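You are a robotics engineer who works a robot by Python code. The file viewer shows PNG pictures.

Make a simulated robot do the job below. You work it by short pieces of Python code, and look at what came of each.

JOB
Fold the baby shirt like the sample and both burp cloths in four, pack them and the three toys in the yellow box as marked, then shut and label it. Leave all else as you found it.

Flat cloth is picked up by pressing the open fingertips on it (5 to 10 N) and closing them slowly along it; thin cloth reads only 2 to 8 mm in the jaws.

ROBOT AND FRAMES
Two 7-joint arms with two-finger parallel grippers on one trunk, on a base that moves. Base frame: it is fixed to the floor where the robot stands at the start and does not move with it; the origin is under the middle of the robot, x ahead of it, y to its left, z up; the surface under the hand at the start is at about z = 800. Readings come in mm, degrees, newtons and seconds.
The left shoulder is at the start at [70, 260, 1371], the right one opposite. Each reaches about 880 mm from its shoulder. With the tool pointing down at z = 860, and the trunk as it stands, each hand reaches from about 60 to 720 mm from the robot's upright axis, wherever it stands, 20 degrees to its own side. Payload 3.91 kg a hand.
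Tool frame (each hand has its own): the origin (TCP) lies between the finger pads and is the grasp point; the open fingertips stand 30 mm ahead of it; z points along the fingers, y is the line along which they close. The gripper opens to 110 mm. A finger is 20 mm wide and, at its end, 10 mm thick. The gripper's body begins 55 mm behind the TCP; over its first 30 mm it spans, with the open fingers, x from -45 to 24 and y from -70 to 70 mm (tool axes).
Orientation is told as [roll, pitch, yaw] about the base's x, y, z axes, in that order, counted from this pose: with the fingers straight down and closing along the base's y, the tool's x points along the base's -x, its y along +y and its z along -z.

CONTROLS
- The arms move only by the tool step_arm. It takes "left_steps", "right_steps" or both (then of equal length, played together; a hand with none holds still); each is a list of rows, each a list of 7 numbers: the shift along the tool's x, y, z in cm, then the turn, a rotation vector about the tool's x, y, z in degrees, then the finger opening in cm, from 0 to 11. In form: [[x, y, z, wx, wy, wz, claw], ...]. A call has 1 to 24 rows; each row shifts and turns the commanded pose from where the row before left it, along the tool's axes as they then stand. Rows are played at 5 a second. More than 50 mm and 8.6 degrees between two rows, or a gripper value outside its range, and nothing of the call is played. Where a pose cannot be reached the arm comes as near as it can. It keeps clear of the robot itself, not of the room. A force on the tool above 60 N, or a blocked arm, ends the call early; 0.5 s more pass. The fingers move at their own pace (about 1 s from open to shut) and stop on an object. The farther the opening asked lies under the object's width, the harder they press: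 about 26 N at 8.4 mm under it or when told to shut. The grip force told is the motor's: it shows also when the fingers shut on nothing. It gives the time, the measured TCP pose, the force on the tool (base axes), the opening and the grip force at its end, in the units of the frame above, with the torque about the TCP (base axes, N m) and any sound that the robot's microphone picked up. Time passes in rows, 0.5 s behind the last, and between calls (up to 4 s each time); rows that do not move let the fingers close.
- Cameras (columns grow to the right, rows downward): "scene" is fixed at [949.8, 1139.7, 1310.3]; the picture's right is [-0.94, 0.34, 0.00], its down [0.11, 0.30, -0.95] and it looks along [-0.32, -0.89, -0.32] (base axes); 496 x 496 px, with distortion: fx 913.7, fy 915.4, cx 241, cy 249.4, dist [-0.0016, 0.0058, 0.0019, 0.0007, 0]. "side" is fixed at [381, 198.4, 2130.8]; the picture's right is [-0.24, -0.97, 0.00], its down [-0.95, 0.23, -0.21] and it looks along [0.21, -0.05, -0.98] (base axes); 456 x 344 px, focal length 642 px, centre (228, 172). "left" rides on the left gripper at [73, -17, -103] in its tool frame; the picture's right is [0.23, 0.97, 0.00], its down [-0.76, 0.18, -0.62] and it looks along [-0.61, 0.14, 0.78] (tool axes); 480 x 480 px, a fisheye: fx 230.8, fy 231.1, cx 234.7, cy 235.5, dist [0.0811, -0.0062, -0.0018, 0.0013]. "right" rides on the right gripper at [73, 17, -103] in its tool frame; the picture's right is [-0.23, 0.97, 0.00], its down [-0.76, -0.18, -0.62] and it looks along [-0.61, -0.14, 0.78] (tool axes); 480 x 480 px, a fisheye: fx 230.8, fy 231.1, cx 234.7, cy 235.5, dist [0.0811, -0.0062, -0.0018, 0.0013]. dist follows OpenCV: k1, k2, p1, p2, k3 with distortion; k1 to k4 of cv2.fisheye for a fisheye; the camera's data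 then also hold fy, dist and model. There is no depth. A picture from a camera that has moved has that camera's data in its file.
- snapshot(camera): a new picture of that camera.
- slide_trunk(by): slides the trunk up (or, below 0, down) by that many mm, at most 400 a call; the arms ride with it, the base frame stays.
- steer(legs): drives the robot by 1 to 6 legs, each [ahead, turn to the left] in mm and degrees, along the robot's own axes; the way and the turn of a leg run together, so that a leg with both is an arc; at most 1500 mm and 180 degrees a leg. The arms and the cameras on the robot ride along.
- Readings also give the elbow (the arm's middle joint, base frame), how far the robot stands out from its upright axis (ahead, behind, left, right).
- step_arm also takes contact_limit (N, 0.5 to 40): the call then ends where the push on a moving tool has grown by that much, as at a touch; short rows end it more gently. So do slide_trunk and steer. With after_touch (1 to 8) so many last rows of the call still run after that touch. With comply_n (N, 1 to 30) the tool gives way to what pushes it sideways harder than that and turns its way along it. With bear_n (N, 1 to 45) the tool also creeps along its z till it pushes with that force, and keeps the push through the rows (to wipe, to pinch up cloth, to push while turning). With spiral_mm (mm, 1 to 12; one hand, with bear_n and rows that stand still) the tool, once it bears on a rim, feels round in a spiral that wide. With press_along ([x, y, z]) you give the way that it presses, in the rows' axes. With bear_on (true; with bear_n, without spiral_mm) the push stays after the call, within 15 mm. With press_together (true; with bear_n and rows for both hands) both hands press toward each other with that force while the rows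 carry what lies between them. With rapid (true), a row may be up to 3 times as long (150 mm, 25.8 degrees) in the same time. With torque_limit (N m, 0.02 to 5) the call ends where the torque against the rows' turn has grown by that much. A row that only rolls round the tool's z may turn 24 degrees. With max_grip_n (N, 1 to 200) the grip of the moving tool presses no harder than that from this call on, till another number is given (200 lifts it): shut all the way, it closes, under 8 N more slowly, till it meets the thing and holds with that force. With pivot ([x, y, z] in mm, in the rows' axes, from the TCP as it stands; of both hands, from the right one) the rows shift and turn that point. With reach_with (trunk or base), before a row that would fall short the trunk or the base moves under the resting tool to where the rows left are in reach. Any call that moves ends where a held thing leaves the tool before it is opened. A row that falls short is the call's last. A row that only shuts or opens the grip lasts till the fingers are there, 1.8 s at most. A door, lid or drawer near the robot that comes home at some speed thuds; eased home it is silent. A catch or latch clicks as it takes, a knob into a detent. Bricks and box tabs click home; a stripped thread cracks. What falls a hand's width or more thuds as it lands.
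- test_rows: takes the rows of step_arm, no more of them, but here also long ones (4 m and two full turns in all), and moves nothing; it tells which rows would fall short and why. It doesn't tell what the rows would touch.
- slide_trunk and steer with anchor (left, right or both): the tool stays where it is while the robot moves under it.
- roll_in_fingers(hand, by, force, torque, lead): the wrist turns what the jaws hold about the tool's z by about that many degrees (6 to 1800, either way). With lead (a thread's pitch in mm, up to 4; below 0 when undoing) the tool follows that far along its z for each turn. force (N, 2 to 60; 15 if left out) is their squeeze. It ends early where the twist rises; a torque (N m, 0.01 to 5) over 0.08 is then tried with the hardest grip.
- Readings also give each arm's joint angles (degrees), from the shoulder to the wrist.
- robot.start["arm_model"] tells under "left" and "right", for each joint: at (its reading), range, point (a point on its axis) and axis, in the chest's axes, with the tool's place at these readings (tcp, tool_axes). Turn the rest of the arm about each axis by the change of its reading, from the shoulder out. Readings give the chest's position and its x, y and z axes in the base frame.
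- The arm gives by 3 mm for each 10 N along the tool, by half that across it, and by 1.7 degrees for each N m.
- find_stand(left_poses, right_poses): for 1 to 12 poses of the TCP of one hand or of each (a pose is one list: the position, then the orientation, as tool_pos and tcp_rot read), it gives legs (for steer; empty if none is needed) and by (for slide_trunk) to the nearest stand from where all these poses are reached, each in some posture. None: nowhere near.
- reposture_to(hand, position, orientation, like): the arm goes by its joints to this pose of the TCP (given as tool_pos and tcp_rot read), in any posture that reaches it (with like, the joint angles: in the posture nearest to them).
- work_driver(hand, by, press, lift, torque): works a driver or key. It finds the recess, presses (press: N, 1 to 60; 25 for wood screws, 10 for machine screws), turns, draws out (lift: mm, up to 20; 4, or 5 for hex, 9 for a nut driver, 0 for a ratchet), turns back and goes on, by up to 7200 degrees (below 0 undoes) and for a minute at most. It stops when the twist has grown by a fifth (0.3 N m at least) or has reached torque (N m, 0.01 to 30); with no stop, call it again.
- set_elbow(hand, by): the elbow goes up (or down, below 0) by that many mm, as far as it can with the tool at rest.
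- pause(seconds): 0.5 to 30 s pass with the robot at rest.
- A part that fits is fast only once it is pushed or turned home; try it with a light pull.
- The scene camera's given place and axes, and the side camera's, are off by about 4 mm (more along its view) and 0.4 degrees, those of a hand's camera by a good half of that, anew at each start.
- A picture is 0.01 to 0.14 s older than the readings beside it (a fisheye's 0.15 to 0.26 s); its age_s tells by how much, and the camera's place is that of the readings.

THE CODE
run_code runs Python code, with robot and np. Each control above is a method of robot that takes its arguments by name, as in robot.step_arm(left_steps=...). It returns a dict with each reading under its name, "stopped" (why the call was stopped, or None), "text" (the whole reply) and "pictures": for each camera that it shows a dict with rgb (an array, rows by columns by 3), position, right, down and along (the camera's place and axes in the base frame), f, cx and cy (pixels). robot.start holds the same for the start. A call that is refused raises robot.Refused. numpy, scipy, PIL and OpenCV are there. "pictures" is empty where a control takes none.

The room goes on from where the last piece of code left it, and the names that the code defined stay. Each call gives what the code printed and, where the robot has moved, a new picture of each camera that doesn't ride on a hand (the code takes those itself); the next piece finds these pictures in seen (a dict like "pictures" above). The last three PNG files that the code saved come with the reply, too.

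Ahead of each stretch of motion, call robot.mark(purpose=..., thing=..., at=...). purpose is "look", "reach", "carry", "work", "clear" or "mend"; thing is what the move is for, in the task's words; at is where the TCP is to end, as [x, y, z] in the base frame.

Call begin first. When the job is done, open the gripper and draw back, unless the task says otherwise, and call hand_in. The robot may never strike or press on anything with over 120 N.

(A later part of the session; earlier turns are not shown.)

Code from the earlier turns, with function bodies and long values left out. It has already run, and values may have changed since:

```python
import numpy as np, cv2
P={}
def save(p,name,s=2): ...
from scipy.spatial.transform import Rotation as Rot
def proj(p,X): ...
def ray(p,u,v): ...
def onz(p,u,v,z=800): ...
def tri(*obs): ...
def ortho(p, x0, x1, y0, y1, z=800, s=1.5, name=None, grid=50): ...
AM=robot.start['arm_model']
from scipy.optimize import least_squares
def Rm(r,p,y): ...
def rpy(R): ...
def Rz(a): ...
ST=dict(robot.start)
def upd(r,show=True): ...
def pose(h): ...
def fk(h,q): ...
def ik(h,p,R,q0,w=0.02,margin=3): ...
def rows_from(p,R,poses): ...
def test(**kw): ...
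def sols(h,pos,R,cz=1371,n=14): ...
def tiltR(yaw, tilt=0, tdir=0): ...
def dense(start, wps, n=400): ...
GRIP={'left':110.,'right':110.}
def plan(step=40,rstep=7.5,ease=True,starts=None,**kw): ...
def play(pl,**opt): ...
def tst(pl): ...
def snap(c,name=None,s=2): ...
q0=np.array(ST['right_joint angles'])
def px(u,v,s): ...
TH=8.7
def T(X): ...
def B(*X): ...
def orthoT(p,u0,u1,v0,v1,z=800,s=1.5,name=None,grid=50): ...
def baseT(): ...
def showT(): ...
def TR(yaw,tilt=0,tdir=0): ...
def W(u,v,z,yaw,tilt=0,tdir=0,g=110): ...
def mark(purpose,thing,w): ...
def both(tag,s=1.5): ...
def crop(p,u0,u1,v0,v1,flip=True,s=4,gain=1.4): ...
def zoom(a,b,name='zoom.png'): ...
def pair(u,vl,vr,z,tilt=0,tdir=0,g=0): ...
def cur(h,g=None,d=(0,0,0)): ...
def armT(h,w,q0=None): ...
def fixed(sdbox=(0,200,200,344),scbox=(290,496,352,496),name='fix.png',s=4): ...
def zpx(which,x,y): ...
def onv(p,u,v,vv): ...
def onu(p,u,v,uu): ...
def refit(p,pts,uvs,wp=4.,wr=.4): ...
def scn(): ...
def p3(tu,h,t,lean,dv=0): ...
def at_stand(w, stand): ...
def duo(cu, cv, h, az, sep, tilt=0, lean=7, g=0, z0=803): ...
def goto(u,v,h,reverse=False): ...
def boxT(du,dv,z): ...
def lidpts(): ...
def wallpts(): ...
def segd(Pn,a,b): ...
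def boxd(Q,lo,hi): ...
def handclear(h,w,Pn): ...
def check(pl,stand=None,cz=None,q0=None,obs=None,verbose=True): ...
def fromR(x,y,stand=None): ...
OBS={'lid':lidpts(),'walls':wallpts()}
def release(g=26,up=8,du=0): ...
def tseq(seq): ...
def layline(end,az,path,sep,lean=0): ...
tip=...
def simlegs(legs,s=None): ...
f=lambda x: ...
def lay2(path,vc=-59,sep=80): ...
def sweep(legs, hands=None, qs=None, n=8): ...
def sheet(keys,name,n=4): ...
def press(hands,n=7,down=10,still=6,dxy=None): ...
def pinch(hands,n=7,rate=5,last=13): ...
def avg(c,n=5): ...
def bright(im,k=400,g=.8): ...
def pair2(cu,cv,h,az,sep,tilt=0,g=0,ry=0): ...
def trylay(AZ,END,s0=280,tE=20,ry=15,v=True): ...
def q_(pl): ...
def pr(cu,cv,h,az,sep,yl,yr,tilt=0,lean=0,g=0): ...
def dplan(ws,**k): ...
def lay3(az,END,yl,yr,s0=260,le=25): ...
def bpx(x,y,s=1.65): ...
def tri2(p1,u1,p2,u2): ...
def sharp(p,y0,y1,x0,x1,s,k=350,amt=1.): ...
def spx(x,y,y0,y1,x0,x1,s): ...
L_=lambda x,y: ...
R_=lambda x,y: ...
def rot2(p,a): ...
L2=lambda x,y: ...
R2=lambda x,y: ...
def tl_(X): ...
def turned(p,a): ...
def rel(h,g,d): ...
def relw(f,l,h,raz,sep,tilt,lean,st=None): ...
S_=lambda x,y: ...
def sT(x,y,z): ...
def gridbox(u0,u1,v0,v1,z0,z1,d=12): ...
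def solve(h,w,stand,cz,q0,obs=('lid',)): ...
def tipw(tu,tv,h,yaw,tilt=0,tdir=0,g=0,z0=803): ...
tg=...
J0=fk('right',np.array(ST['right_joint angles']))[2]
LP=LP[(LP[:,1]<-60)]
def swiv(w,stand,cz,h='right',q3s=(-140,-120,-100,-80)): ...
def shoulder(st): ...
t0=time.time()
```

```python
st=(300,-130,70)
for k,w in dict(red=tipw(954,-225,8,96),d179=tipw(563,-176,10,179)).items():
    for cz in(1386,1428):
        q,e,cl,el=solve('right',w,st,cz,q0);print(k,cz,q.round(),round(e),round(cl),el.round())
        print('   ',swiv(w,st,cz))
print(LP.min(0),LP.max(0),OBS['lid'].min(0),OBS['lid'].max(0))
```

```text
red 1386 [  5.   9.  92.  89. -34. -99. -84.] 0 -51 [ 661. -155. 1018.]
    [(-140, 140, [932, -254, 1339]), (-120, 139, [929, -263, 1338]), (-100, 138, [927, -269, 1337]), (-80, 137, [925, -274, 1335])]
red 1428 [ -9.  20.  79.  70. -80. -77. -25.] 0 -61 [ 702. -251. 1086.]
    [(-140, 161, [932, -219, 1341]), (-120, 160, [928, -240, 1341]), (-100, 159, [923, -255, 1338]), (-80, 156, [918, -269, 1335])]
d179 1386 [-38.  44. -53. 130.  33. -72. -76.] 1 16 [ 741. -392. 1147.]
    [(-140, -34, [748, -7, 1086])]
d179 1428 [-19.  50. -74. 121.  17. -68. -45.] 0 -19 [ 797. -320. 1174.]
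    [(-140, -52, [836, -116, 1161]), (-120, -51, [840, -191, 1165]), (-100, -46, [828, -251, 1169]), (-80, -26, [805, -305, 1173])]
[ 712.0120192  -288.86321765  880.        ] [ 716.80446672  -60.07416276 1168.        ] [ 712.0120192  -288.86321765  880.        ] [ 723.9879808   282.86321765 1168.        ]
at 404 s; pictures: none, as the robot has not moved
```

```python
LP=OBS['lid']
for st,cz in[((300,-130,15),1400),((300,-130,30),1400),((300,-130,45),1400),((360,-100,0),1400),((360,-100,15),1400),((360,-40,15),1400),((360,0,30),1400),((400,-40,0),1400),((400,30,0),1400)]:
    print(st,cz,shoulder(st).round())
    for k,w in dict(rat=tipw(1037,-94,6,121),rat20=tipw(1037,-94,6,121,20,31),red=tipw(954,-225,8,96),red6=tipw(954,-225,8,6),blue=tipw(891,-367,8,85),blue5=tipw(891,-367,8,-5),d179=tipw(563,-176,10,179),d89=tipw(630,-176,10,89),dm1=tipw(640,-176,10,-1),dm1n=tipw(531,-176,10,-1)).items():
        print('   ',k,[(a_,b_) for a_,b_,_ in swiv(w,st,cz)],end='')
    print()
```

```text
(300, -130, 15) 1400 [ 435. -363.]
    rat []    rat20 []    red [(-140, 80), (-120, 64), (-100, 45), (-80, 36)]    red6 [(-140, 80), (-120, 63), (-100, 45), (-80, 36)]    blue [(-140, 127), (-120, 131), (-100, 131), (-80, 131)]    blue5 [(-140, 127), (-120, 131), (-100, 131), (-80, 131)]    d179 [(-140, -36), (-120, -12)]    d89 [(-140, -52), (-120, -43), (-100, -34)]    dm1 []    dm1n []
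(300, -130, 30) 1400 [ 491. -320.]
    rat []    rat20 [(-140, 89), (-120, 83), (-100, 74), (-80, 62)]    red [(-140, 141), (-120, 138), (-100, 130), (-80, 121)]    red6 [(-140, 141), (-120, 138), (-100, 130), (-80, 121)]    blue [(-140, 130), (-120, 130), (-100, 131), (-80, 131)]    blue5 [(-140, 131), (-120, 131), (-100, 131), (-80, 131)]    d179 [(-140, -54), (-120, -53), (-100, -31)]    d89 [(-140, -54), (-120, -52), (-100, -53)]    dm1 []    dm1n []
(300, -130, 45) 1400 [ 533. -264.]
    rat [(-140, 98), (-120, 85), (-100, 71), (-80, 59)]    rat20 [(-140, 119), (-120, 111), (-100, 102), (-80, 92)]    red [(-140, 146), (-120, 143), (-100, 138), (-80, 132)]    red6 [(-140, 146), (-120, 143), (-100, 138), (-80, 132)]    blue [(-140, 130), (-120, 130), (-100, 130), (-80, 131)]    blue5 [(-140, 131), (-120, 131), (-100, 131), (-80, 131)]    d179 [(-140, -52), (-120, -51), (-100, -54)]    d89 [(-140, -53), (-120, -54), (-100, -52), (-80, -54)]    dm1 []    dm1n [(-100, 27), (-80, 88)]
(360, -100, 0) 1400 [ 430. -360.]
    rat []    rat20 []    red [(-140, 67), (-120, 44), (-100, 17), (-80, 21)]    red6 [(-140, 67), (-120, 44), (-100, 17), (-80, 21)]    blue [(-140, 128), (-120, 131), (-100, 131), (-80, 131)]    blue5 [(-140, 128), (-120, 131), (-100, 131), (-80, 131)]    d179 [(-140, -31), (-120, 1)]    d89 [(-140, -53), (-120, -38), (-100, -37)]    dm1 []    dm1n []
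(360, -100, 15) 1400 [ 495. -333.]
    rat []    rat20 [(-140, 90), (-120, 83), (-100, 73), (-80, 60)]    red [(-140, 145), (-120, 141), (-100, 132), (-80, 121)]    red6 [(-140, 145), (-120, 140), (-100, 132), (-80, 121)]    blue [(-140, 130), (-120, 130), (-100, 131), (-80, 131)]    blue5 [(-140, 131), (-120, 131), (-100, 131), (-80, 131)]    d179 [(-140, -55), (-120, -36)]    d89 [(-140, -52), (-120, -53), (-100, -52)]    dm1 []    dm1n []
(360, -40, 15) 1400 [ 495. -273.]
    rat []    rat20 [(-140, 94), (-120, 82), (-100, 69), (-80, 53)]    red [(-140, 133), (-120, 127), (-100, 116), (-80, 103)]    red6 [(-140, 133), (-120, 127), (-100, 116), (-80, 103)]    blue [(-140, 130), (-120, 131), (-100, 131), (-80, 131)]    blue5 [(-140, 131), (-120, 131), (-100, 131), (-80, 131)]    d179 [(-140, -55), (-120, -34)]    d89 [(-140, -54), (-120, -54), (-100, -50)]    dm1 []    dm1n []
(360, 0, 30) 1400 [ 551. -190.]
    rat [(-140, 117), (-120, 101), (-100, 84), (-80, 66)]    rat20 [(-140, 120), (-120, 106), (-100, 91), (-80, 74)]    red [(-140, 136), (-120, 127), (-100, 118), (-80, 108)]    red6 [(-140, 136), (-120, 127), (-100, 118), (-80, 108)]    blue [(-140, 131), (-120, 131), (-100, 131), (-80, 131)]    blue5 [(-140, 131), (-120, 131), (-100, 131), (-80, 131)]    d179 [(-140, -53), (-120, -44), (-100, -21), (-80, 4)]    d89 [(-140, -52), (-120, -52), (-100, -54), (-80, -51)]    dm1 [(-100, -56), (-80, -56)]    dm1n [(-140, -49), (-120, -3), (-100, 68), (-80, 118)]
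(400, -40, 0) 1400 [ 470. -300.]
    rat []    rat20 [(-140, 64), (-120, 52), (-100, 38), (-80, 23)]    red [(-140, 124), (-120, 115), (-100, 103), (-80, 89)]    red6 [(-140, 124), (-120, 115), (-100, 103), (-80, 88)]    blue [(-140, 130), (-120, 131), (-100, 131), (-80, 131)]    blue5 [(-140, 131), (-120, 131), (-100, 131), (-80, 131)]    d179 [(-140, -47), (-120, -16)]    d89 [(-140, -52), (-120, -48)]    dm1 []    dm1n []
(400, 30, 0) 1400 [ 470. -230.]
    rat []    rat20 [(-140, 73), (-120, 56), (-100, 38), (-80, 16)]    red [(-140, 111), (-120, 99), (-100, 84), (-80, 68)]    red6 [(-140, 110), (-120, 99), (-100, 84), (-80, 68)]    blue [(-140, 129), (-120, 131), (-100, 131), (-80, 131)]    blue5 [(-140, 129), (-120, 131), (-100, 131), (-80, 131)]    d179 [(-140, -26), (-120, -2), (-100, 18)]    d89 [(-140, -53), (-120, -41), (-100, -41)]    dm1 [(-100, -50)]    dm1n []
at 404 s; pictures: none, as the robot has not moved
```

```python
for bp in[(300,-40),(330,-40),(330,30),(360,0)]:
  for hd in(-40,-25,-10):
    st=(*bp,hd);print(st,shoulder(st).round(),end='')
    for k,w in dict(dm1=tipw(652,-176,10,-1,8,0),dm1n=tipw(531,-176,10,-1),hi=tipw(600,-176,130,-1),blue=tipw(891,-367,8,85)).items():
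        print('  ',k,[(a_,b_) for a_,b_,_ in swiv(w,st,1400,q3s=(-120,-105,-90))],end='')
    print()
  for hd in(10,20,30,40):
    st=(*bp,hd);print(st,shoulder(st).round(),end='')
    for k,w in dict(rat=tipw(1037,-94,6,121,10,31),red=tipw(954,-225,8,96),blue=tipw(891,-367,8,85)).items():
        print('  ',k,[(a_,b_) for a_,b_,_ in swiv(w,st,1400,q3s=(-130,-105,-85))],end='')
    print()
```

```text
(300, -40, -40) [ 186. -284.]   dm1 [(-120, 13), (-105, 9), (-90, 10)]   dm1n [(-120, 83), (-105, 77)]   hi [(-105, 38)]   blue []
(300, -40, -25) [ 254. -305.]   dm1 [(-120, 2), (-105, -3), (-90, -6)]   dm1n [(-120, 74), (-105, 68)]   hi []   blue []
(300, -40, -10) [ 324. -308.]   dm1 [(-120, -9), (-105, -14), (-90, -18)]   dm1n []   hi []   blue []
(300, -40, 10) [ 414. -284.]   rat []   red [(-130, 39), (-105, -4), (-85, -1)]   blue [(-130, 125), (-105, 131), (-85, 130)]
(300, -40, 20) [ 455. -260.]   rat []   red [(-130, 104), (-105, 88), (-85, 74)]   blue [(-130, 129), (-105, 131), (-85, 131)]
(300, -40, 30) [ 491. -230.]   rat [(-130, 78), (-105, 58), (-85, 41)]   red [(-130, 121), (-105, 110), (-85, 100)]   blue [(-130, 131), (-105, 131), (-85, 131)]
(300, -40, 40) [ 521. -194.]   rat [(-130, 104), (-105, 84), (-85, 67)]   red [(-130, 127), (-105, 118), (-85, 109)]   blue [(-130, 131), (-105, 131), (-85, 131)]
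(330, -40, -40) [ 216. -284.]   dm1 [(-120, 7), (-105, 3), (-90, 3)]   dm1n [(-120, 78), (-105, 72)]   hi []   blue []
(330, -40, -25) [ 284. -305.]   dm1 [(-120, -4), (-105, -9), (-90, -12)]   dm1n []   hi []   blue []
(330, -40, -10) [ 354. -308.]   dm1 [(-105, -19), (-90, -23)]   dm1n []   hi []   blue [(-120, 93), (-105, 83), (-90, 67)]
(330, -40, 10) [ 444. -284.]   rat []   red [(-130, 91), (-105, 74), (-85, 60)]   blue [(-130, 129), (-105, 131), (-85, 131)]
(330, -40, 20) [ 485. -260.]   rat [(-130, 64), (-105, 44), (-85, 31)]   red [(-130, 123), (-105, 112), (-85, 100)]   blue [(-130, 131), (-105, 131), (-85, 131)]
(330, -40, 30) [ 521. -230.]   rat [(-130, 99), (-105, 79), (-85, 62)]   red [(-130, 132), (-105, 122), (-85, 113)]   blue [(-130, 131), (-105, 131), (-85, 131)]
(330, -40, 40) [ 551. -194.]   rat [(-130, 117), (-105, 99), (-85, 83)]   red [(-130, 135), (-105, 126), (-85, 119)]   blue [(-130, 131), (-105, 131), (-85, 131)]
(330, 30, -40) [ 216. -214.]   dm1 [(-120, 11), (-105, 9), (-90, 9)]   dm1n [(-120, 81), (-105, 78)]   hi [(-120, 43), (-105, 37)]   blue []
(330, 30, -25) [ 284. -235.]   dm1 [(-120, -1), (-105, -4), (-90, -5)]   dm1n [(-120, 71), (-105, 68)]   hi []   blue []
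(330, 30, -10) [ 354. -238.]   dm1 [(-120, -13), (-105, -15), (-90, -17)]   dm1n [(-105, 59)]   hi []   blue [(-120, 38)]
(330, 30, 10) [ 444. -214.]   rat []   red [(-130, 80), (-105, 60), (-85, 43)]   blue [(-130, 126), (-105, 131), (-85, 127)]
(330, 30, 20) [ 485. -190.]   rat [(-130, 75), (-105, 52), (-85, 33)]   red [(-130, 108), (-105, 93), (-85, 79)]   blue [(-130, 129), (-105, 131), (-85, 131)]
(330, 30, 30) [ 521. -160.]   rat [(-130, 102), (-105, 79), (-85, 58)]   red [(-130, 119), (-105, 105), (-85, 94)]   blue [(-130, 130), (-105, 131), (-85, 131)]
(330, 30, 40) [ 551. -124.]   rat [(-130, 119), (-105, 101), (-85, 83)]   red [(-130, 128), (-105, 117), (-85, 108)]   blue [(-130, 129), (-105, 130), (-85, 130)]
(360, 0, -40) [ 246. -244.]   dm1 [(-120, 4), (-105, 1), (-90, 1)]   dm1n [(-120, 74), (-105, 70)]   hi []   blue []
(360, 0, -25) [ 314. -265.]   dm1 [(-120, -8), (-105, -12), (-90, -14)]   dm1n []   hi []   blue []
(360, 0, -10) [ 384. -268.]   dm1 [(-120, -20), (-105, -23), (-90, -25)]   dm1n []   hi []   blue [(-120, 113), (-105, 111), (-90, 108)]
(360, 0, 10) [ 474. -244.]   rat [(-130, 52), (-105, 33), (-85, 24)]   red [(-130, 112), (-105, 98), (-85, 84)]   blue [(-130, 131), (-105, 131), (-85, 131)]
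(360, 0, 20) [ 515. -220.]   rat [(-130, 93), (-105, 71), (-85, 51)]   red [(-130, 126), (-105, 114), (-85, 101)]   blue [(-130, 131), (-105, 131), (-85, 131)]
(360, 0, 30) [ 551. -190.]   rat [(-130, 114), (-105, 93), (-85, 74)]   red [(-130, 132), (-105, 120), (-85, 110)]   blue [(-130, 131), (-105, 131), (-85, 131)]
(360, 0, 40) [ 581. -154.]   rat [(-130, 129), (-105, 111), (-85, 95)]   red [(-130, 136), (-105, 127), (-85, 120)]   blue [(-130, 131), (-105, 131), (-85, 131)]
at 404 s; pictures: none, as the robot has not moved
```

```python
bs=baseT()
def restL(st=None):
    st=baseT() if st is None else st
    return tipw(*fromR(0,385,st),235,st[2]-60,0,0,22)
wl=restL();wr=tipw(664,119,38,-1,18,-1,108)
pl=plan(rstep=7.5,left=[tipw(470,290,215,-88,3,-90,22),wl],right=[tipw(570,-20,150,42,8,0,70),wr]);t=q_(pl);print(t);q=check(pl)
check(plan(starts={'right':wr},right=[tipw(664,119,2,-1,18,-1,108)]),q0=q)
print([round(np.linalg.norm(l[0]-r_[0])) for l,r_ in zip(pl['left'],pl['right'])])
legs=[[0,-21],[177,0],[0,73]];print(simlegs(legs))
_=sweep(legs,{'left':wl},{'left':q['left']})
```

```text
left hand would fall short: row 5, 6, 7, 8, 9, 10, 11, 12, 13, 14, 15 (row 5: joint 4 at its end (1 is at the shoulder); short by 6.0 mm and 0.0 degrees; the last pose is in reach with the trunk moved by -400.0 mm; with reach_with the robot looks for a place from which the rows are in reach)
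left err 136 {'lid': (88, 'fore', 0), 'walls': (86, 'fing', 0), 'disp': (316, 'fing', 0)} q [54, 127, -145, 142, -5, -23, 3] elbow [ 276.  750. 1493.]
right err 0 {'lid': (40, 'body', 14), 'walls': (32, 'fing', 14), 'disp': (211, 'fing', 3)} q [64, -15, -110, 65, -57, -33, 147] elbow [ 502.  -89. 1217.]
right err 0 {'lid': (40, 'body', 0), 'walls': (29, 'body', 0), 'disp': (234, 'fing', 0)} q [60, -16, -114, 58, -51, -32, 142] elbow [ 492.  -76. 1198.]
[233, 246, 260, 276, 293, 312, 331, 352, 376, 405, 437, 472, 509, 548, 567]
[320.19341109  55.28081256  31.6       ]
sweep {'left': (110, 'lid', 'body', [320.0, 55.0, -41.0]), 'right': (-41, 'lid', 'wrist', [320.0, 55.0, -14.0])}
at 404 s; pictures: scene, side
```

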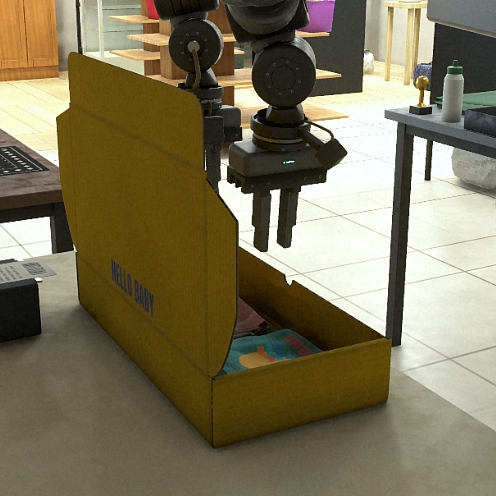

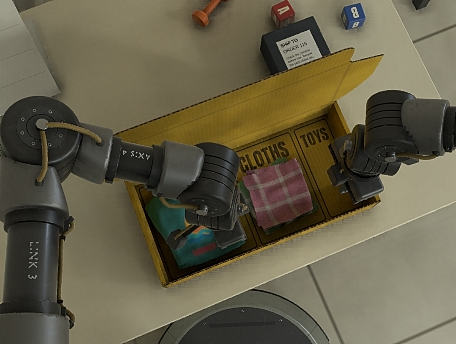

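```python
def restL(st=None):
    st=baseT() if st is None else st
    return tipw(*fromR(110,600,st),160,st[2]-10,0,0,22)
wl=restL()
pl=plan(step=45,rstep=7.5,left=[tipw(575,380,170,-65,0,0,22),wl],right=[tipw(570,-20,150,42,8,0,70),wr]);t=q_(pl);print(t);q=check(pl)
_=sweep(legs,{'left':wl},{'left':q['left']})
if 'every row' in t:
    mark('reach','baby shirt: its shoulders',wr)
    r=play(pl);a,b=both('91')
    bb=avg('right',4);bb['rgb']=bright(bb['rgb'],420);orthoT(bb,490,730,0,240,818,4,'o1.png',20)
```

```text
every row is in reach
left err 0 {'lid': (78, 'body', 4), 'walls': (86, 'fing', 0), 'disp': (314, 'fing', 0)} q [82, 118, -119, 120, -56, -14, 77] elbow [ 320.  771. 1391.]
right err 0 {'lid': (40, 'body', 15), 'walls': (32, 'fing', 15), 'disp': (211, 'fing', 4)} q [64, -15, -110, 65, -57, -33, 147] elbow [ 502.  -89. 1217.]
sweep {'left': (96, 'lid', 'body', [320.0, 55.0, -41.0]), 'right': (-41, 'lid', 'wrist', [320.0, 55.0, -14.0])}
t 407.9 stopped: None base [159.3, 198.7, -11.7] chest [159.9, 199.0, 1386.6]
  left [386.8, 763.2, 993.7] [0.3, -0.1, -21.7] F [0.4, 0.1, -0.1] gap 21.6 0.1 q [83, 119, -120, 120, -57, -14, 76] el [196.0, 809.0, 1389.0]
  right [628.6, 216.6, 867.4] [-0.1, -17.6, 7.9] F [-0.5, -0.1, 0.4] gap 105.6 0.1 q [61, -14, -106, 64, -59, -36, 143] el [504.0, -16.0, 1206.0]
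  > left joints allow a turn about the tool's z of: [250.0, -90.0]
  > right joints allow a turn about the tool's z of: [100.0, -340.0]
at 408 s; pictures: scene, side, both.png, o1.png
```

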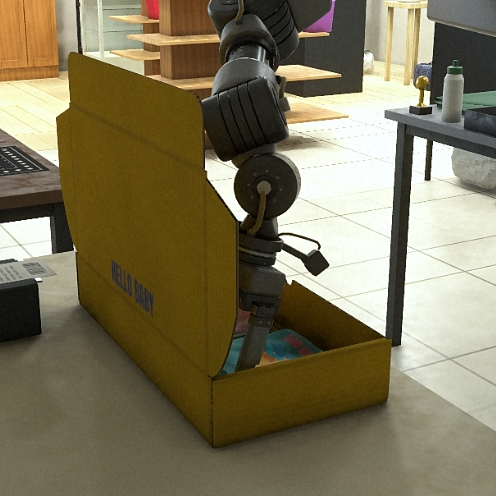

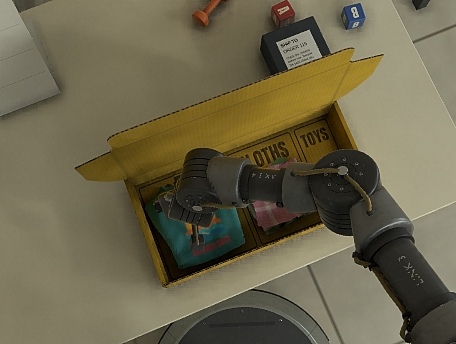

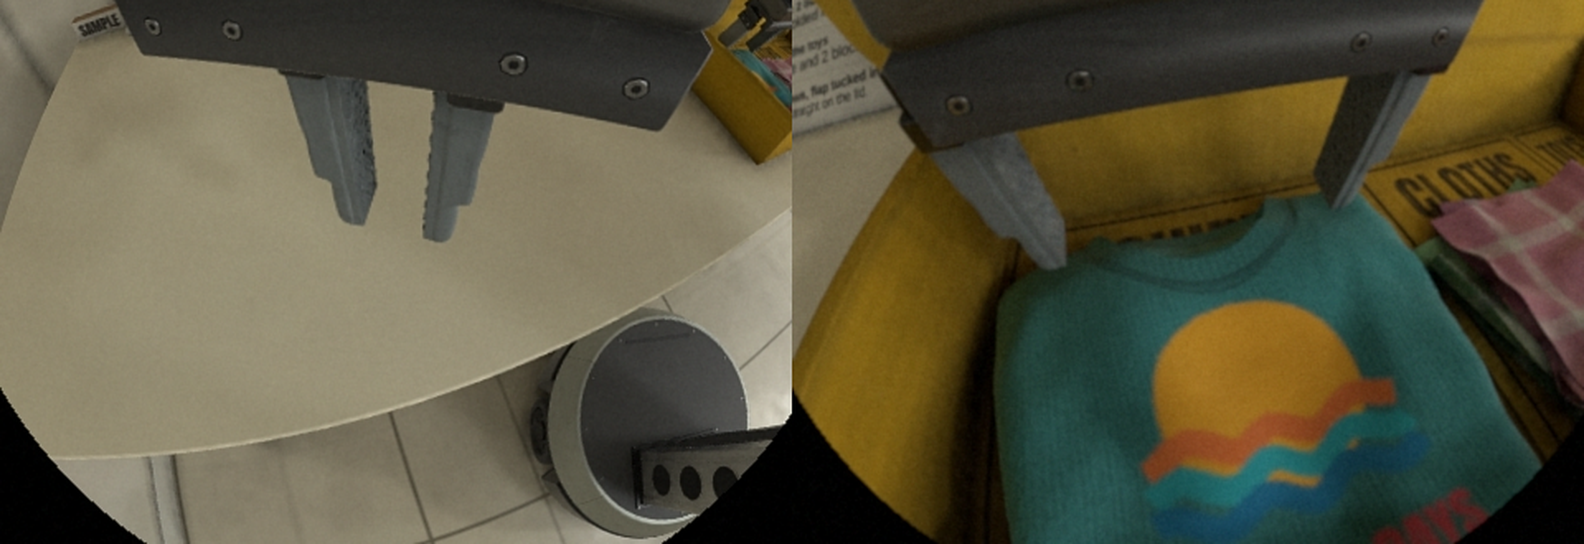

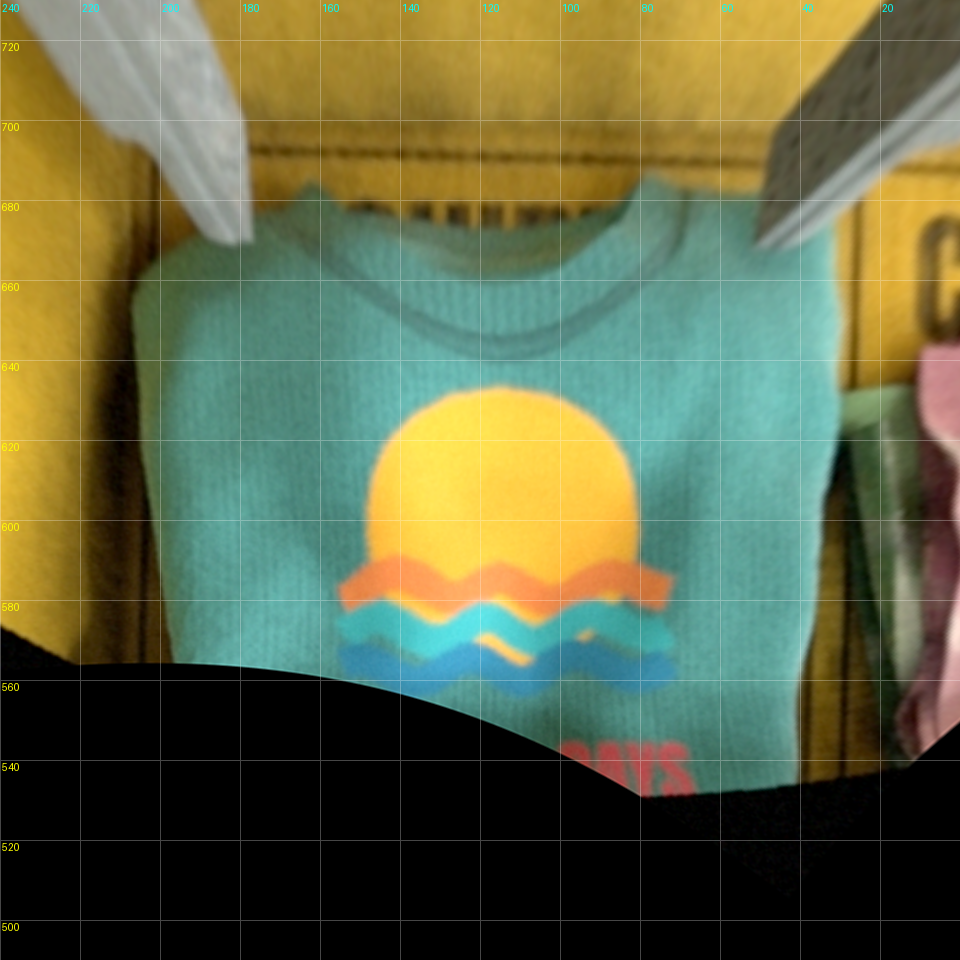

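```python
w=tipw(657,119,9,-1,18,-1,108)
mark('work','baby shirt: draw its shoulders in',w)
r=play(plan(step=14,right=[w]))
r=press(['right'],5,5,4)
r=upd(robot.step_arm(right_steps=[[0,0,0,0,0,0,g] for g in(10.2,9.7,9.2,8.7,8.3,8.3,8.3)],bear_n=5));GRIP['right']=83.
print(tip('right'))
r=play(plan(step=14,right=[cur('right',83,(-2,0,8)),cur('right',83,(-12,0,50))]))
bb=avg('right',4);P['r92']=dict(bb);save(bright(bb['rgb'][:330][::-1,::-1],420),'o2.png',2.2);bb['rgb']=bright(bb['rgb'],420);orthoT(bb,490,730,0,240,818,4,'o1.png',20)
```

```text
t 408.6 stopped: None base [159.3, 198.7, -11.7] chest [158.9, 199.2, 1386.7]
  left [386.3, 763.0, 993.9] [0.3, -0.1, -21.7] F [0.3, 0.1, 0.0] gap 21.6 0.1 q [84, 119, -120, 120, -57, -14, 76] el [196.0, 809.0, 1390.0]
  right [622.6, 216.0, 842.6] [-0.4, -18.2, 8.0] F [0.5, -0.4, 5.5] gap 105.6 0.1 q [58, -14, -108, 61, -54, -37, 140] el [495.0, -12.0, 1191.0]
  > right joints allow a turn about the tool's z of: [110.0, -330.0]
t 410.0 stopped: None base [159.3, 198.7, -11.7] chest [159.4, 199.2, 1386.5]
  left [386.8, 763.0, 993.8] [0.3, -0.1, -21.7] F [0.3, 0.2, -0.1] gap 21.6 0.1 q [84, 119, -120, 120, -57, -14, 76] el [196.0, 809.0, 1389.0]
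  right [622.8, 216.2, 842.2] [-0.4, -18.2, 8.0] F [-0.4, -1.0, 6.9] gap 105.6 0.0 q [58, -14, -108, 61, -54, -37, 140] el [494.0, -13.0, 1190.0]
  > right joints allow a turn about the tool's z of: [110.0, -330.0]
t 411.8 stopped: None base [159.3, 198.7, -11.7] chest [159.2, 199.3, 1386.6]
  left [386.6, 763.1, 993.8] [0.3, -0.1, -21.7] F [0.5, 0.1, -0.1] gap 21.6 0.1 q [83, 119, -120, 120, -57, -14, 76] el [196.0, 809.0, 1389.0]
  right [622.3, 216.3, 842.6] [-0.3, -18.2, 7.6] F [-0.5, -0.5, 4.9] gap 82.5 0.5 q [58, -14, -108, 61, -54, -37, 140] el [494.0, -13.0, 1190.0]
  > right joints allow a turn about the tool's z of: [110.0, -330.0]
[657.22263802 119.34469083 814.10122911]
t 413.1 stopped: None base [159.3, 198.7, -11.7] chest [159.5, 199.3, 1386.5]
  left [386.8, 763.1, 993.8] [0.3, -0.1, -21.7] F [0.3, 0.2, -0.1] gap 21.6 0.1 q [83, 119, -120, 120, -57, -14, 76] el [196.0, 809.0, 1389.0]
  right [610.3, 213.6, 890.8] [-0.3, -18.2, 7.5] F [-0.4, -0.1, 0.5] gap 82.3 0.0 q [61, -12, -102, 72, -66, -41, 149] el [506.0, -29.0, 1206.0]
  > right joints allow a turn about the tool's z of: [90.0, -340.0]
at 413 s; pictures: scene, side, o2.png, o1.png
```

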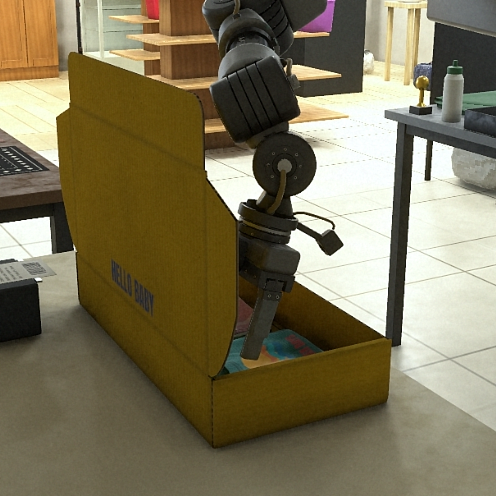

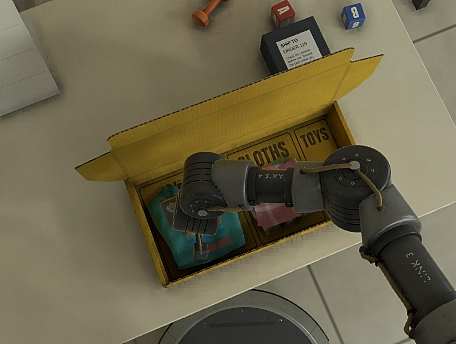

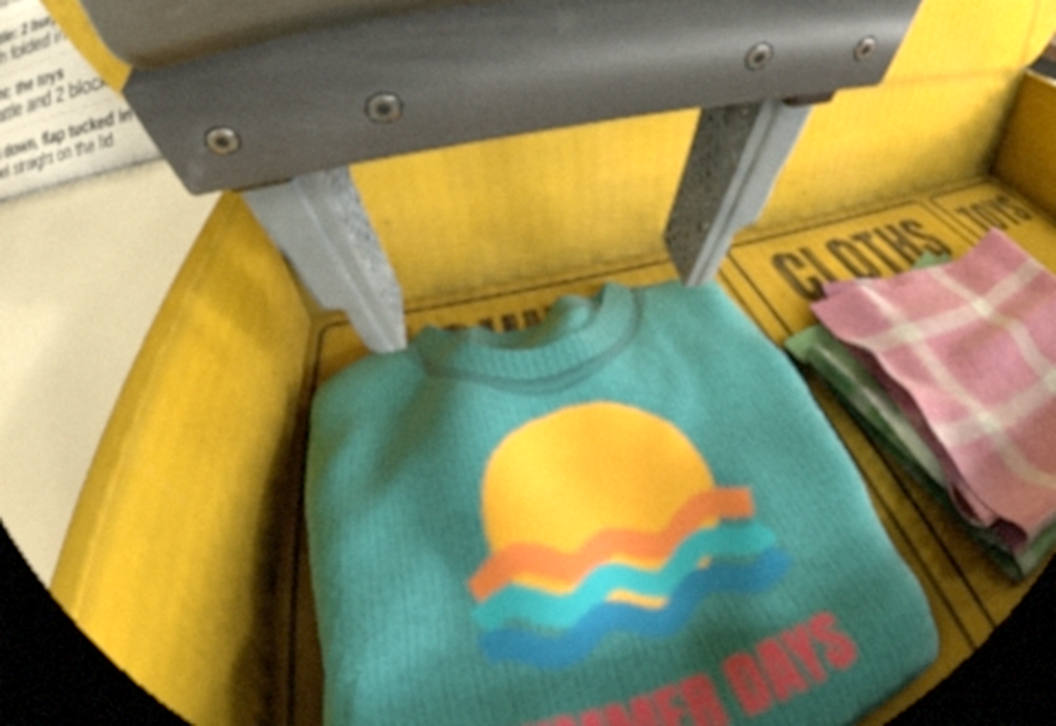

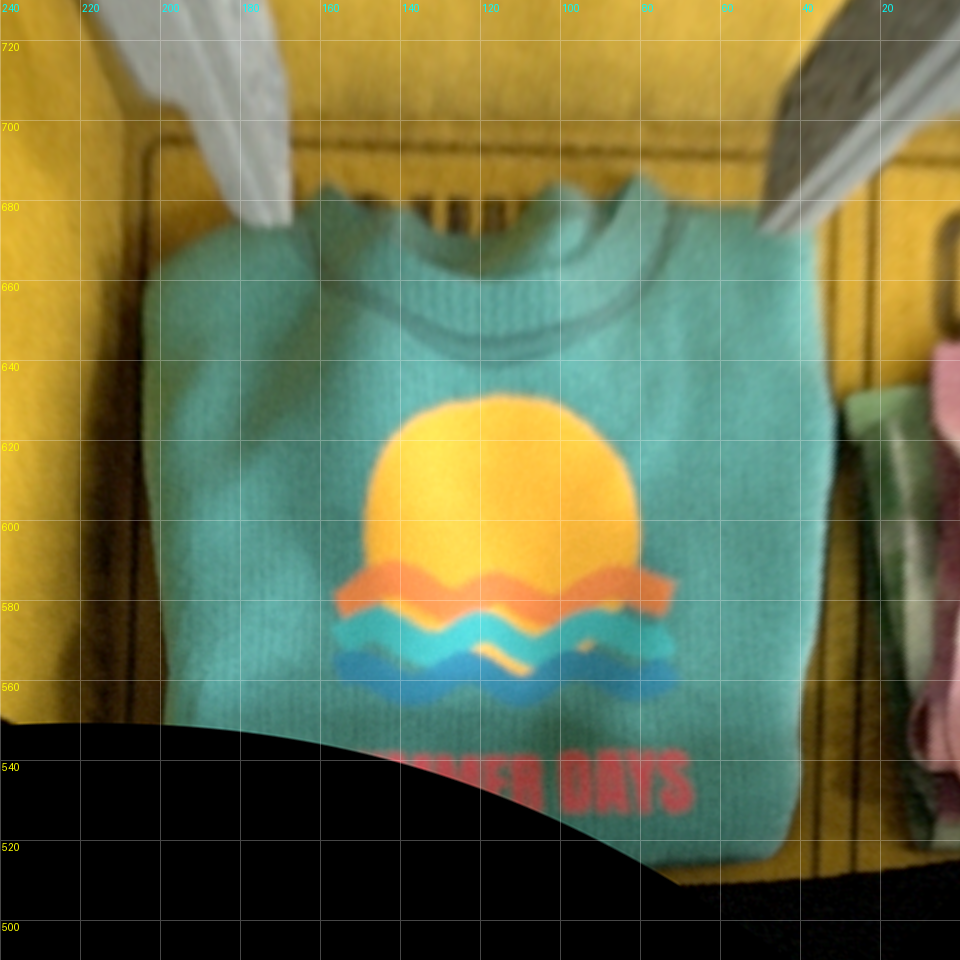

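```python
w=tipw(622,118,12,-1,14,-1,108)
pl=plan(step=16,right=[tipw(628,118,38,-1,15,-1,108),w]);check(pl)
mark('work','baby shirt: draw its chest in',w)
r=play(pl)
r=press(['right'],5,4,4)
r=upd(robot.step_arm(right_steps=[[0,0,0,0,0,0,g] for g in(10.2,9.6,9.0,8.4,7.8,7.4,7.4,7.4)],bear_n=5));GRIP['right']=74.
r=play(plan(step=16,right=[cur('right',74,(-1,0,8)),cur('right',74,(-10,-5,65))]))
bb=avg('right',4);P['r93']=dict(bb);save(bright(bb['rgb'][:330][::-1,::-1],420),'o2.png',2.2);bb['rgb']=bright(bb['rgb'],420);orthoT(bb,490,730,0,240,818,4,'o1.png',20)
```

```text
right err 0 {'lid': (57, 'wrist', 0), 'walls': (32, 'cam', 4), 'disp': (248, 'fing', 1)} q [57, -12, -105, 67, -61, -38, 144] elbow [ 482.  -98. 1182.]
t 414.6 stopped: None base [159.3, 198.7, -11.7] chest [159.5, 199.4, 1386.6]
  left [386.7, 763.2, 993.7] [0.3, -0.1, -21.7] F [0.3, 0.2, -0.1] gap 21.6 0.0 q [83, 119, -120, 120, -57, -14, 76] el [196.0, 809.0, 1389.0]
  right [589.5, 209.4, 844.4] [0.2, -14.2, 7.8] F [0.2, 0.2, 1.9] gap 108.2 0.0 q [57, -12, -106, 67, -60, -38, 144] el [492.0, -26.0, 1183.0]
  > right joints allow a turn about the tool's z of: [90.0, -340.0]
t 415.7 stopped: None base [159.3, 198.7, -11.7] chest [159.1, 199.2, 1386.6]
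  left [386.6, 763.0, 993.8] [0.3, -0.1, -21.7] F [0.2, 0.1, -0.2] gap 21.6 0.0 q [84, 119, -120, 120, -57, -14, 76] el [196.0, 809.0, 1389.0]
  right [590.2, 209.6, 842.7] [0.2, -14.3, 7.9] F [0.1, -0.4, 4.7] gap 108.2 0.1 q [57, -12, -106, 67, -60, -38, 144] el [492.0, -26.0, 1182.0]
  > right joints allow a turn about the tool's z of: [90.0, -340.0]
t 418.7 stopped: None base [159.3, 198.7, -11.7] chest [159.1, 199.3, 1386.6]
  left [386.5, 763.1, 993.8] [0.3, -0.1, -21.7] F [0.4, 0.2, -0.2] gap 21.6 0.0 q [84, 119, -120, 120, -57, -14, 76] el [196.0, 809.0, 1389.0]
  right [590.7, 210.2, 842.5] [0.3, -13.8, 7.9] F [-0.8, -0.3, 4.9] gap 74.4 1.3 q [57, -12, -105, 66, -60, -38, 143] el [491.0, -25.0, 1182.0]
  > right joints allow a turn about the tool's z of: [90.0, -340.0]
t 420.4 stopped: None base [159.3, 198.7, -11.7] chest [159.7, 199.2, 1386.6]
  left [386.9, 763.1, 993.8] [0.3, -0.1, -21.7] F [0.4, 0.4, -0.1] gap 21.6 0.1 q [83, 119, -120, 120, -57, -14, 76] el [196.0, 809.0, 1389.0]
  right [582.1, 203.3, 906.1] [0.3, -13.9, 7.8] F [-0.6, 0.1, 0.3] gap 73.9 0.1 q [61, -10, -98, 79, -74, -40, 155] el [507.0, -42.0, 1205.0]
  > right joints allow a turn about the tool's z of: [20.0, -350.0]
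at 420 s; pictures: scene, side, o2.png, o1.png
```

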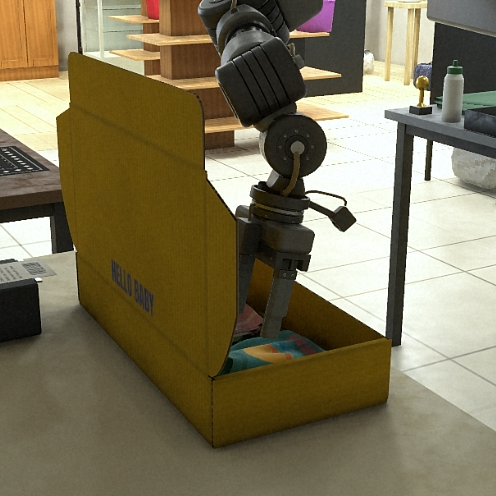

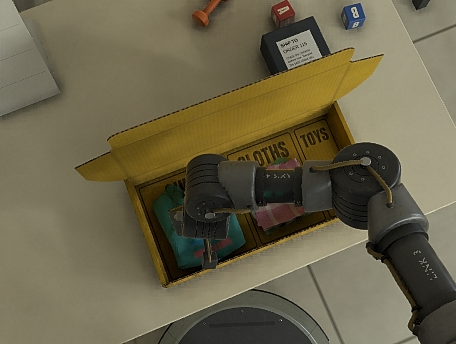

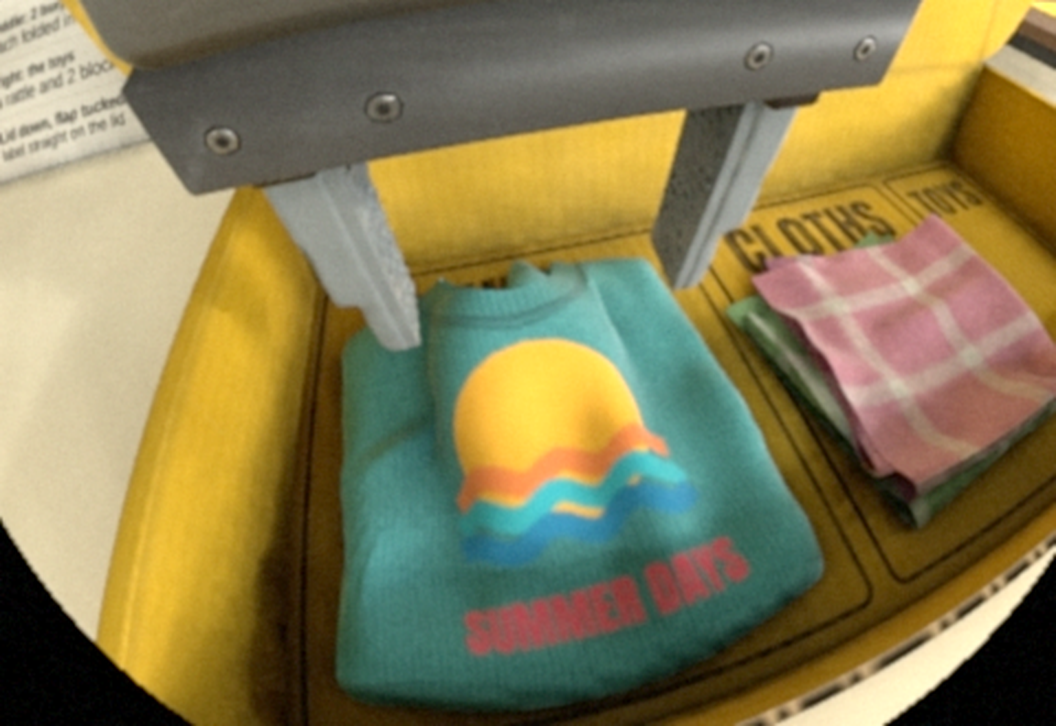

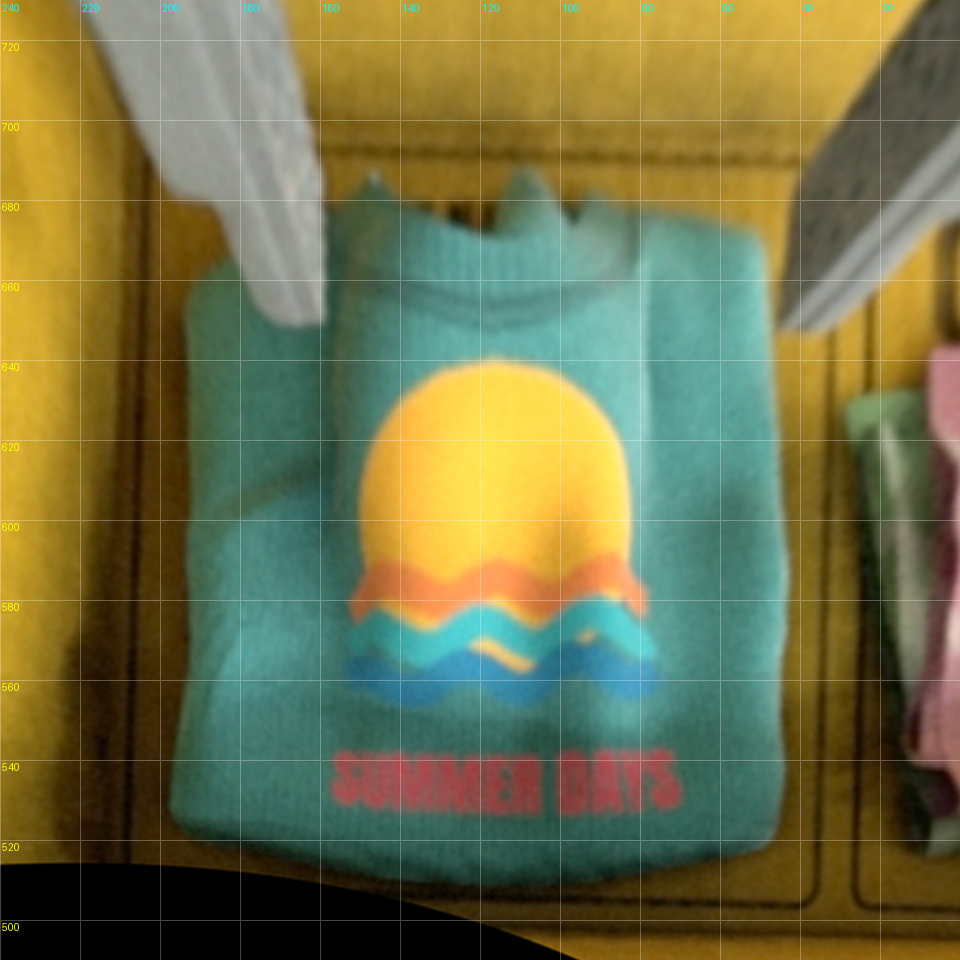

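```python
WP=tipw(640,-430,135,95,0,0,60)
pl=plan(step=45,rstep=8,right=[tipw(580,20,135,25,8,0,70),tipw(580,-220,150,65,0,0,60),WP]);t=q_(pl);print(t);q=check(pl)
legs=goto(320,55,32)
s=baseT();qq=q
for L_,a_ in legs:
    for k in(1,2,3,4):
        st=simlegs([[L_*k/4,a_*k/4]],s);qq=check({'right':[WP]},stand=st,q0=qq)
    s=simlegs([[L_,a_]],s)
_=sweep(legs)
```

```text
every row is in reach
right err 0 {'lid': (46, 'body', 11), 'walls': (62, 'fing', 0), 'disp': (164, 'fing', 11)} q [83, 28, -118, 45, -62, 17, -2] elbow [ 431. -358. 1328.]
[[0.0, -21.1], [177.0, 0.0], [0.0, 73.5]]
right err 0 {'lid': (106, 'body', 0), 'walls': (197, 'fing', 0), 'disp': (189, 'fing', 0)} q [82, 14, -128, 31, -60, 28, -3] elbow [ 437. -315. 1315.]
right err 5 {'lid': (106, 'body', 0), 'walls': (197, 'fing', 0), 'disp': (189, 'fing', 0)} q [80, 3, -145, 20, -51, 44, 3] elbow [ 430. -276. 1294.]
right err 24 {'lid': (106, 'body', 0), 'walls': (197, 'fing', 0), 'disp': (189, 'fing', 0)} q [80, -3, -145, 19, -50, 43, 4] elbow [ 407. -267. 1296.]
right err 43 {'lid': (106, 'body', 0), 'walls': (197, 'fing', 0), 'disp': (189, 'fing', 0)} q [80, -8, -145, 19, -48, 42, 5] elbow [ 385. -257. 1297.]
right err 10 {'lid': (106, 'body', 0), 'walls': (197, 'fing', 0), 'disp': (189, 'fing', 0)} q [80, -9, -145, 20, -52, 42, 4] elbow [ 421. -281. 1297.]
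right err 0 {'lid': (106, 'body', 0), 'walls': (197, 'fing', 0), 'disp': (189, 'fing', 0)} q [87, 0, -134, 47, -52, 26, 10] elbow [ 430. -360. 1342.]
right err 0 {'lid': (106, 'body', 0), 'walls': (197, 'fing', 0), 'disp': (189, 'fing', 0)} q [89, 6, -130, 66, -52, 15, 18] elbow [ 437. -422. 1362.]
right err 0 {'lid': (106, 'body', 0), 'walls': (197, 'fing', 0), 'disp': (189, 'fing', 0)} q [91, 11, -128, 79, -52, 7, 25] elbow [ 451. -470. 1372.]
right err 0 {'lid': (106, 'body', 0), 'walls': (197, 'fing', 0), 'disp': (189, 'fing', 0)} q [94, 37, -132, 101, -50, -4, 33] elbow [ 491. -528. 1387.]
right err 0 {'lid': (106, 'body', 0), 'walls': (197, 'fing', 0), 'disp': (189, 'fing', 0)} q [97, 65, -139, 115, -50, -14, 34] elbow [ 516. -560. 1386.]
right err 0 {'lid': (106, 'body', 0), 'walls': (197, 'fing', 0), 'disp': (189, 'fing', 0)} q [93, 101, -132, 122, -56, -20, 24] elbow [ 490. -558. 1363.]
right err 0 {'lid': (106, 'body', 0), 'walls': (197, 'fing', 0), 'disp': (189, 'fing', 0)} q [84, 131, -130, 120, -47, -17, 8] elbow [ 482. -507. 1391.]
sweep {'left': (94, 'lid', 'body', [320.0, 55.0, -42.0]), 'right': (-63, 'lid', 'wrist', [320.0, 55.0, -5.0])}
at 420 s; pictures: scene, side
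```

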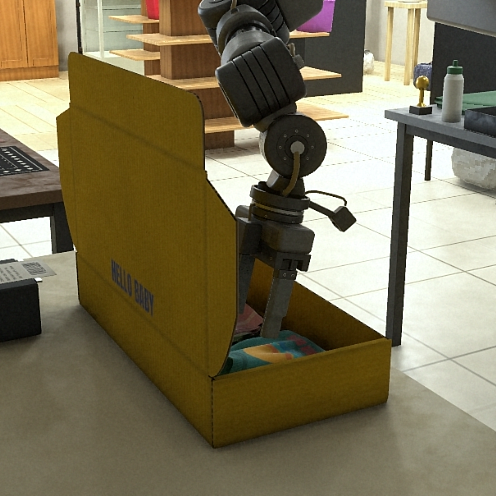

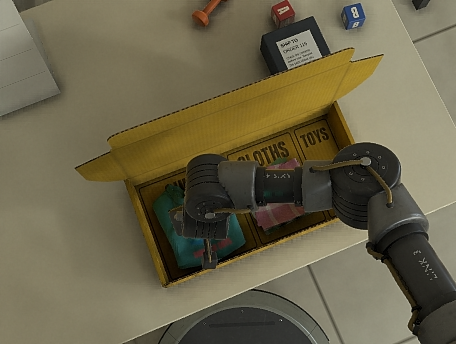

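```python
D1=simlegs(legs[:2]);print(D1)
WP=tipw(597,-437,140,85,0,0,60)
w=at_stand(WP,D1);print(T(w[0]))
pl=plan(step=45,rstep=8,right=[tipw(585,15,140,35,8,0,70),w]);t=q_(pl);print(t);q=check(pl)
c_=sweep(legs[:2],{'right':w},{'right':q['right']})
qq=q
for hd in(-30,-10,10,22,32): qq=check({'right':[WP]},stand=(320,55,hd),q0=qq)
pre=tipw(960,-200,175,112,0,0,60);pre2=tipw(1030,-100,90,121,6,20,60);g=tipw(1037,-94,8,121,6,31,60)
p2=plan(starts={'right':WP},right=[tipw(790,-440,160,90,0,0,60),tipw(915,-350,170,100,0,0,60),pre,pre2,g]);check(p2,stand=(320,55,32),q0=qq)
if 'every row' in t and c_>25:
    mark('reach','rattle',g)
    r=play(pl);a,b=both('94')
    r=upd(robot.steer(legs=legs[:2]));showT()
```

```text
[320.          55.         -41.52710781]
[ 623.23910051 -186.77003043  973.        ]
every row is in reach
right err 0 {'lid': (20, 'body', 14), 'walls': (63, 'fing', 0), 'disp': (132, 'fing', 14)} q [82, 22, -107, 86, -69, -6, 28] elbow [ 457. -327. 1325.]
sweep {'left': (94, 'lid', 'body', [320.0, 55.0, -42.0]), 'right': (37, 'lid', 'body', [188.0, 172.0, -23.0])}
right err 0 {'lid': (133, 'body', 0), 'walls': (211, 'fing', 0), 'disp': (225, 'fing', 0)} q [81, 39, -107, 100, -68, -11, 35] elbow [ 410. -545. 1329.]
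right err 0 {'lid': (133, 'body', 0), 'walls': (211, 'fing', 0), 'disp': (225, 'fing', 0)} q [79, 69, -110, 118, -64, -17, 41] elbow [ 441. -578. 1343.]
right err 0 {'lid': (133, 'body', 0), 'walls': (211, 'fing', 0), 'disp': (225, 'fing', 0)} q [73, 99, -117, 126, -51, -21, 33] elbow [ 462. -568. 1383.]
right err 0 {'lid': (133, 'body', 0), 'walls': (211, 'fing', 0), 'disp': (225, 'fing', 0)} q [73, 117, -127, 125, -40, -20, 23] elbow [ 473. -539. 1413.]
right err 0 {'lid': (133, 'body', 0), 'walls': (211, 'fing', 0), 'disp': (225, 'fing', 0)} q [73, 132, -135, 122, -33, -17, 14] elbow [ 479. -504. 1432.]
right err 0 {'lid': (73, 'upper', 19), 'walls': (209, 'fing', 10), 'disp': (75, 'body', 19)} q [63, 47, -104, 58, -45, -1, 15] elbow [ 861. -217. 1252.]
t 423.9 stopped: None base [159.3, 198.7, -11.7] chest [159.6, 199.1, 1387.4]
  left [387.1, 763.0, 993.7] [0.3, -0.1, -21.7] F [0.2, 0.1, -0.1] gap 21.6 0.0 q [84, 119, -120, 120, -57, -14, 76] el [196.0, 809.0, 1390.0]
  right [644.0, -90.8, 973.5] [0.0, -0.1, 114.7] F [-0.3, 0.0, 0.3] gap 60.1 0.1 q [91, 18, -126, 89, -54, 2, 35] el [516.0, -235.0, 1375.0]
  > right joints allow a turn about the tool's z of: [150.0, -210.0]
t 427.1 stopped: None base [310.2, 100.7, -33.2] chest [310.6, 100.6, 1387.4]
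  left [726.7, 544.0, 994.8] [0.3, -0.1, -42.9] F [-0.1, -0.3, -0.4] gap 21.6 0.0 q [83, 119, -120, 120, -57, -14, 76] el [566.0, 656.0, 1391.0]
  right [658.4, -344.6, 974.1] [0.0, 0.0, 93.4] F [-0.7, 0.4, 0.4] gap 60.1 0.0 q [91, 18, -126, 89, -55, 2, 35] el [488.0, -434.0, 1375.0]
baseT [321.9  52.6 -41.9] chest z 1387.4
  T left [800.6 427.8 994.8] [  0.3  -0.1 -51.6] elbow [ 659.  563. 1391.]
  T right [ 598.7 -440.2  974.1] [ 0.   0.  84.7] elbow [ 417. -503. 1375.]
at 427 s; pictures: scene, side, both.png
```

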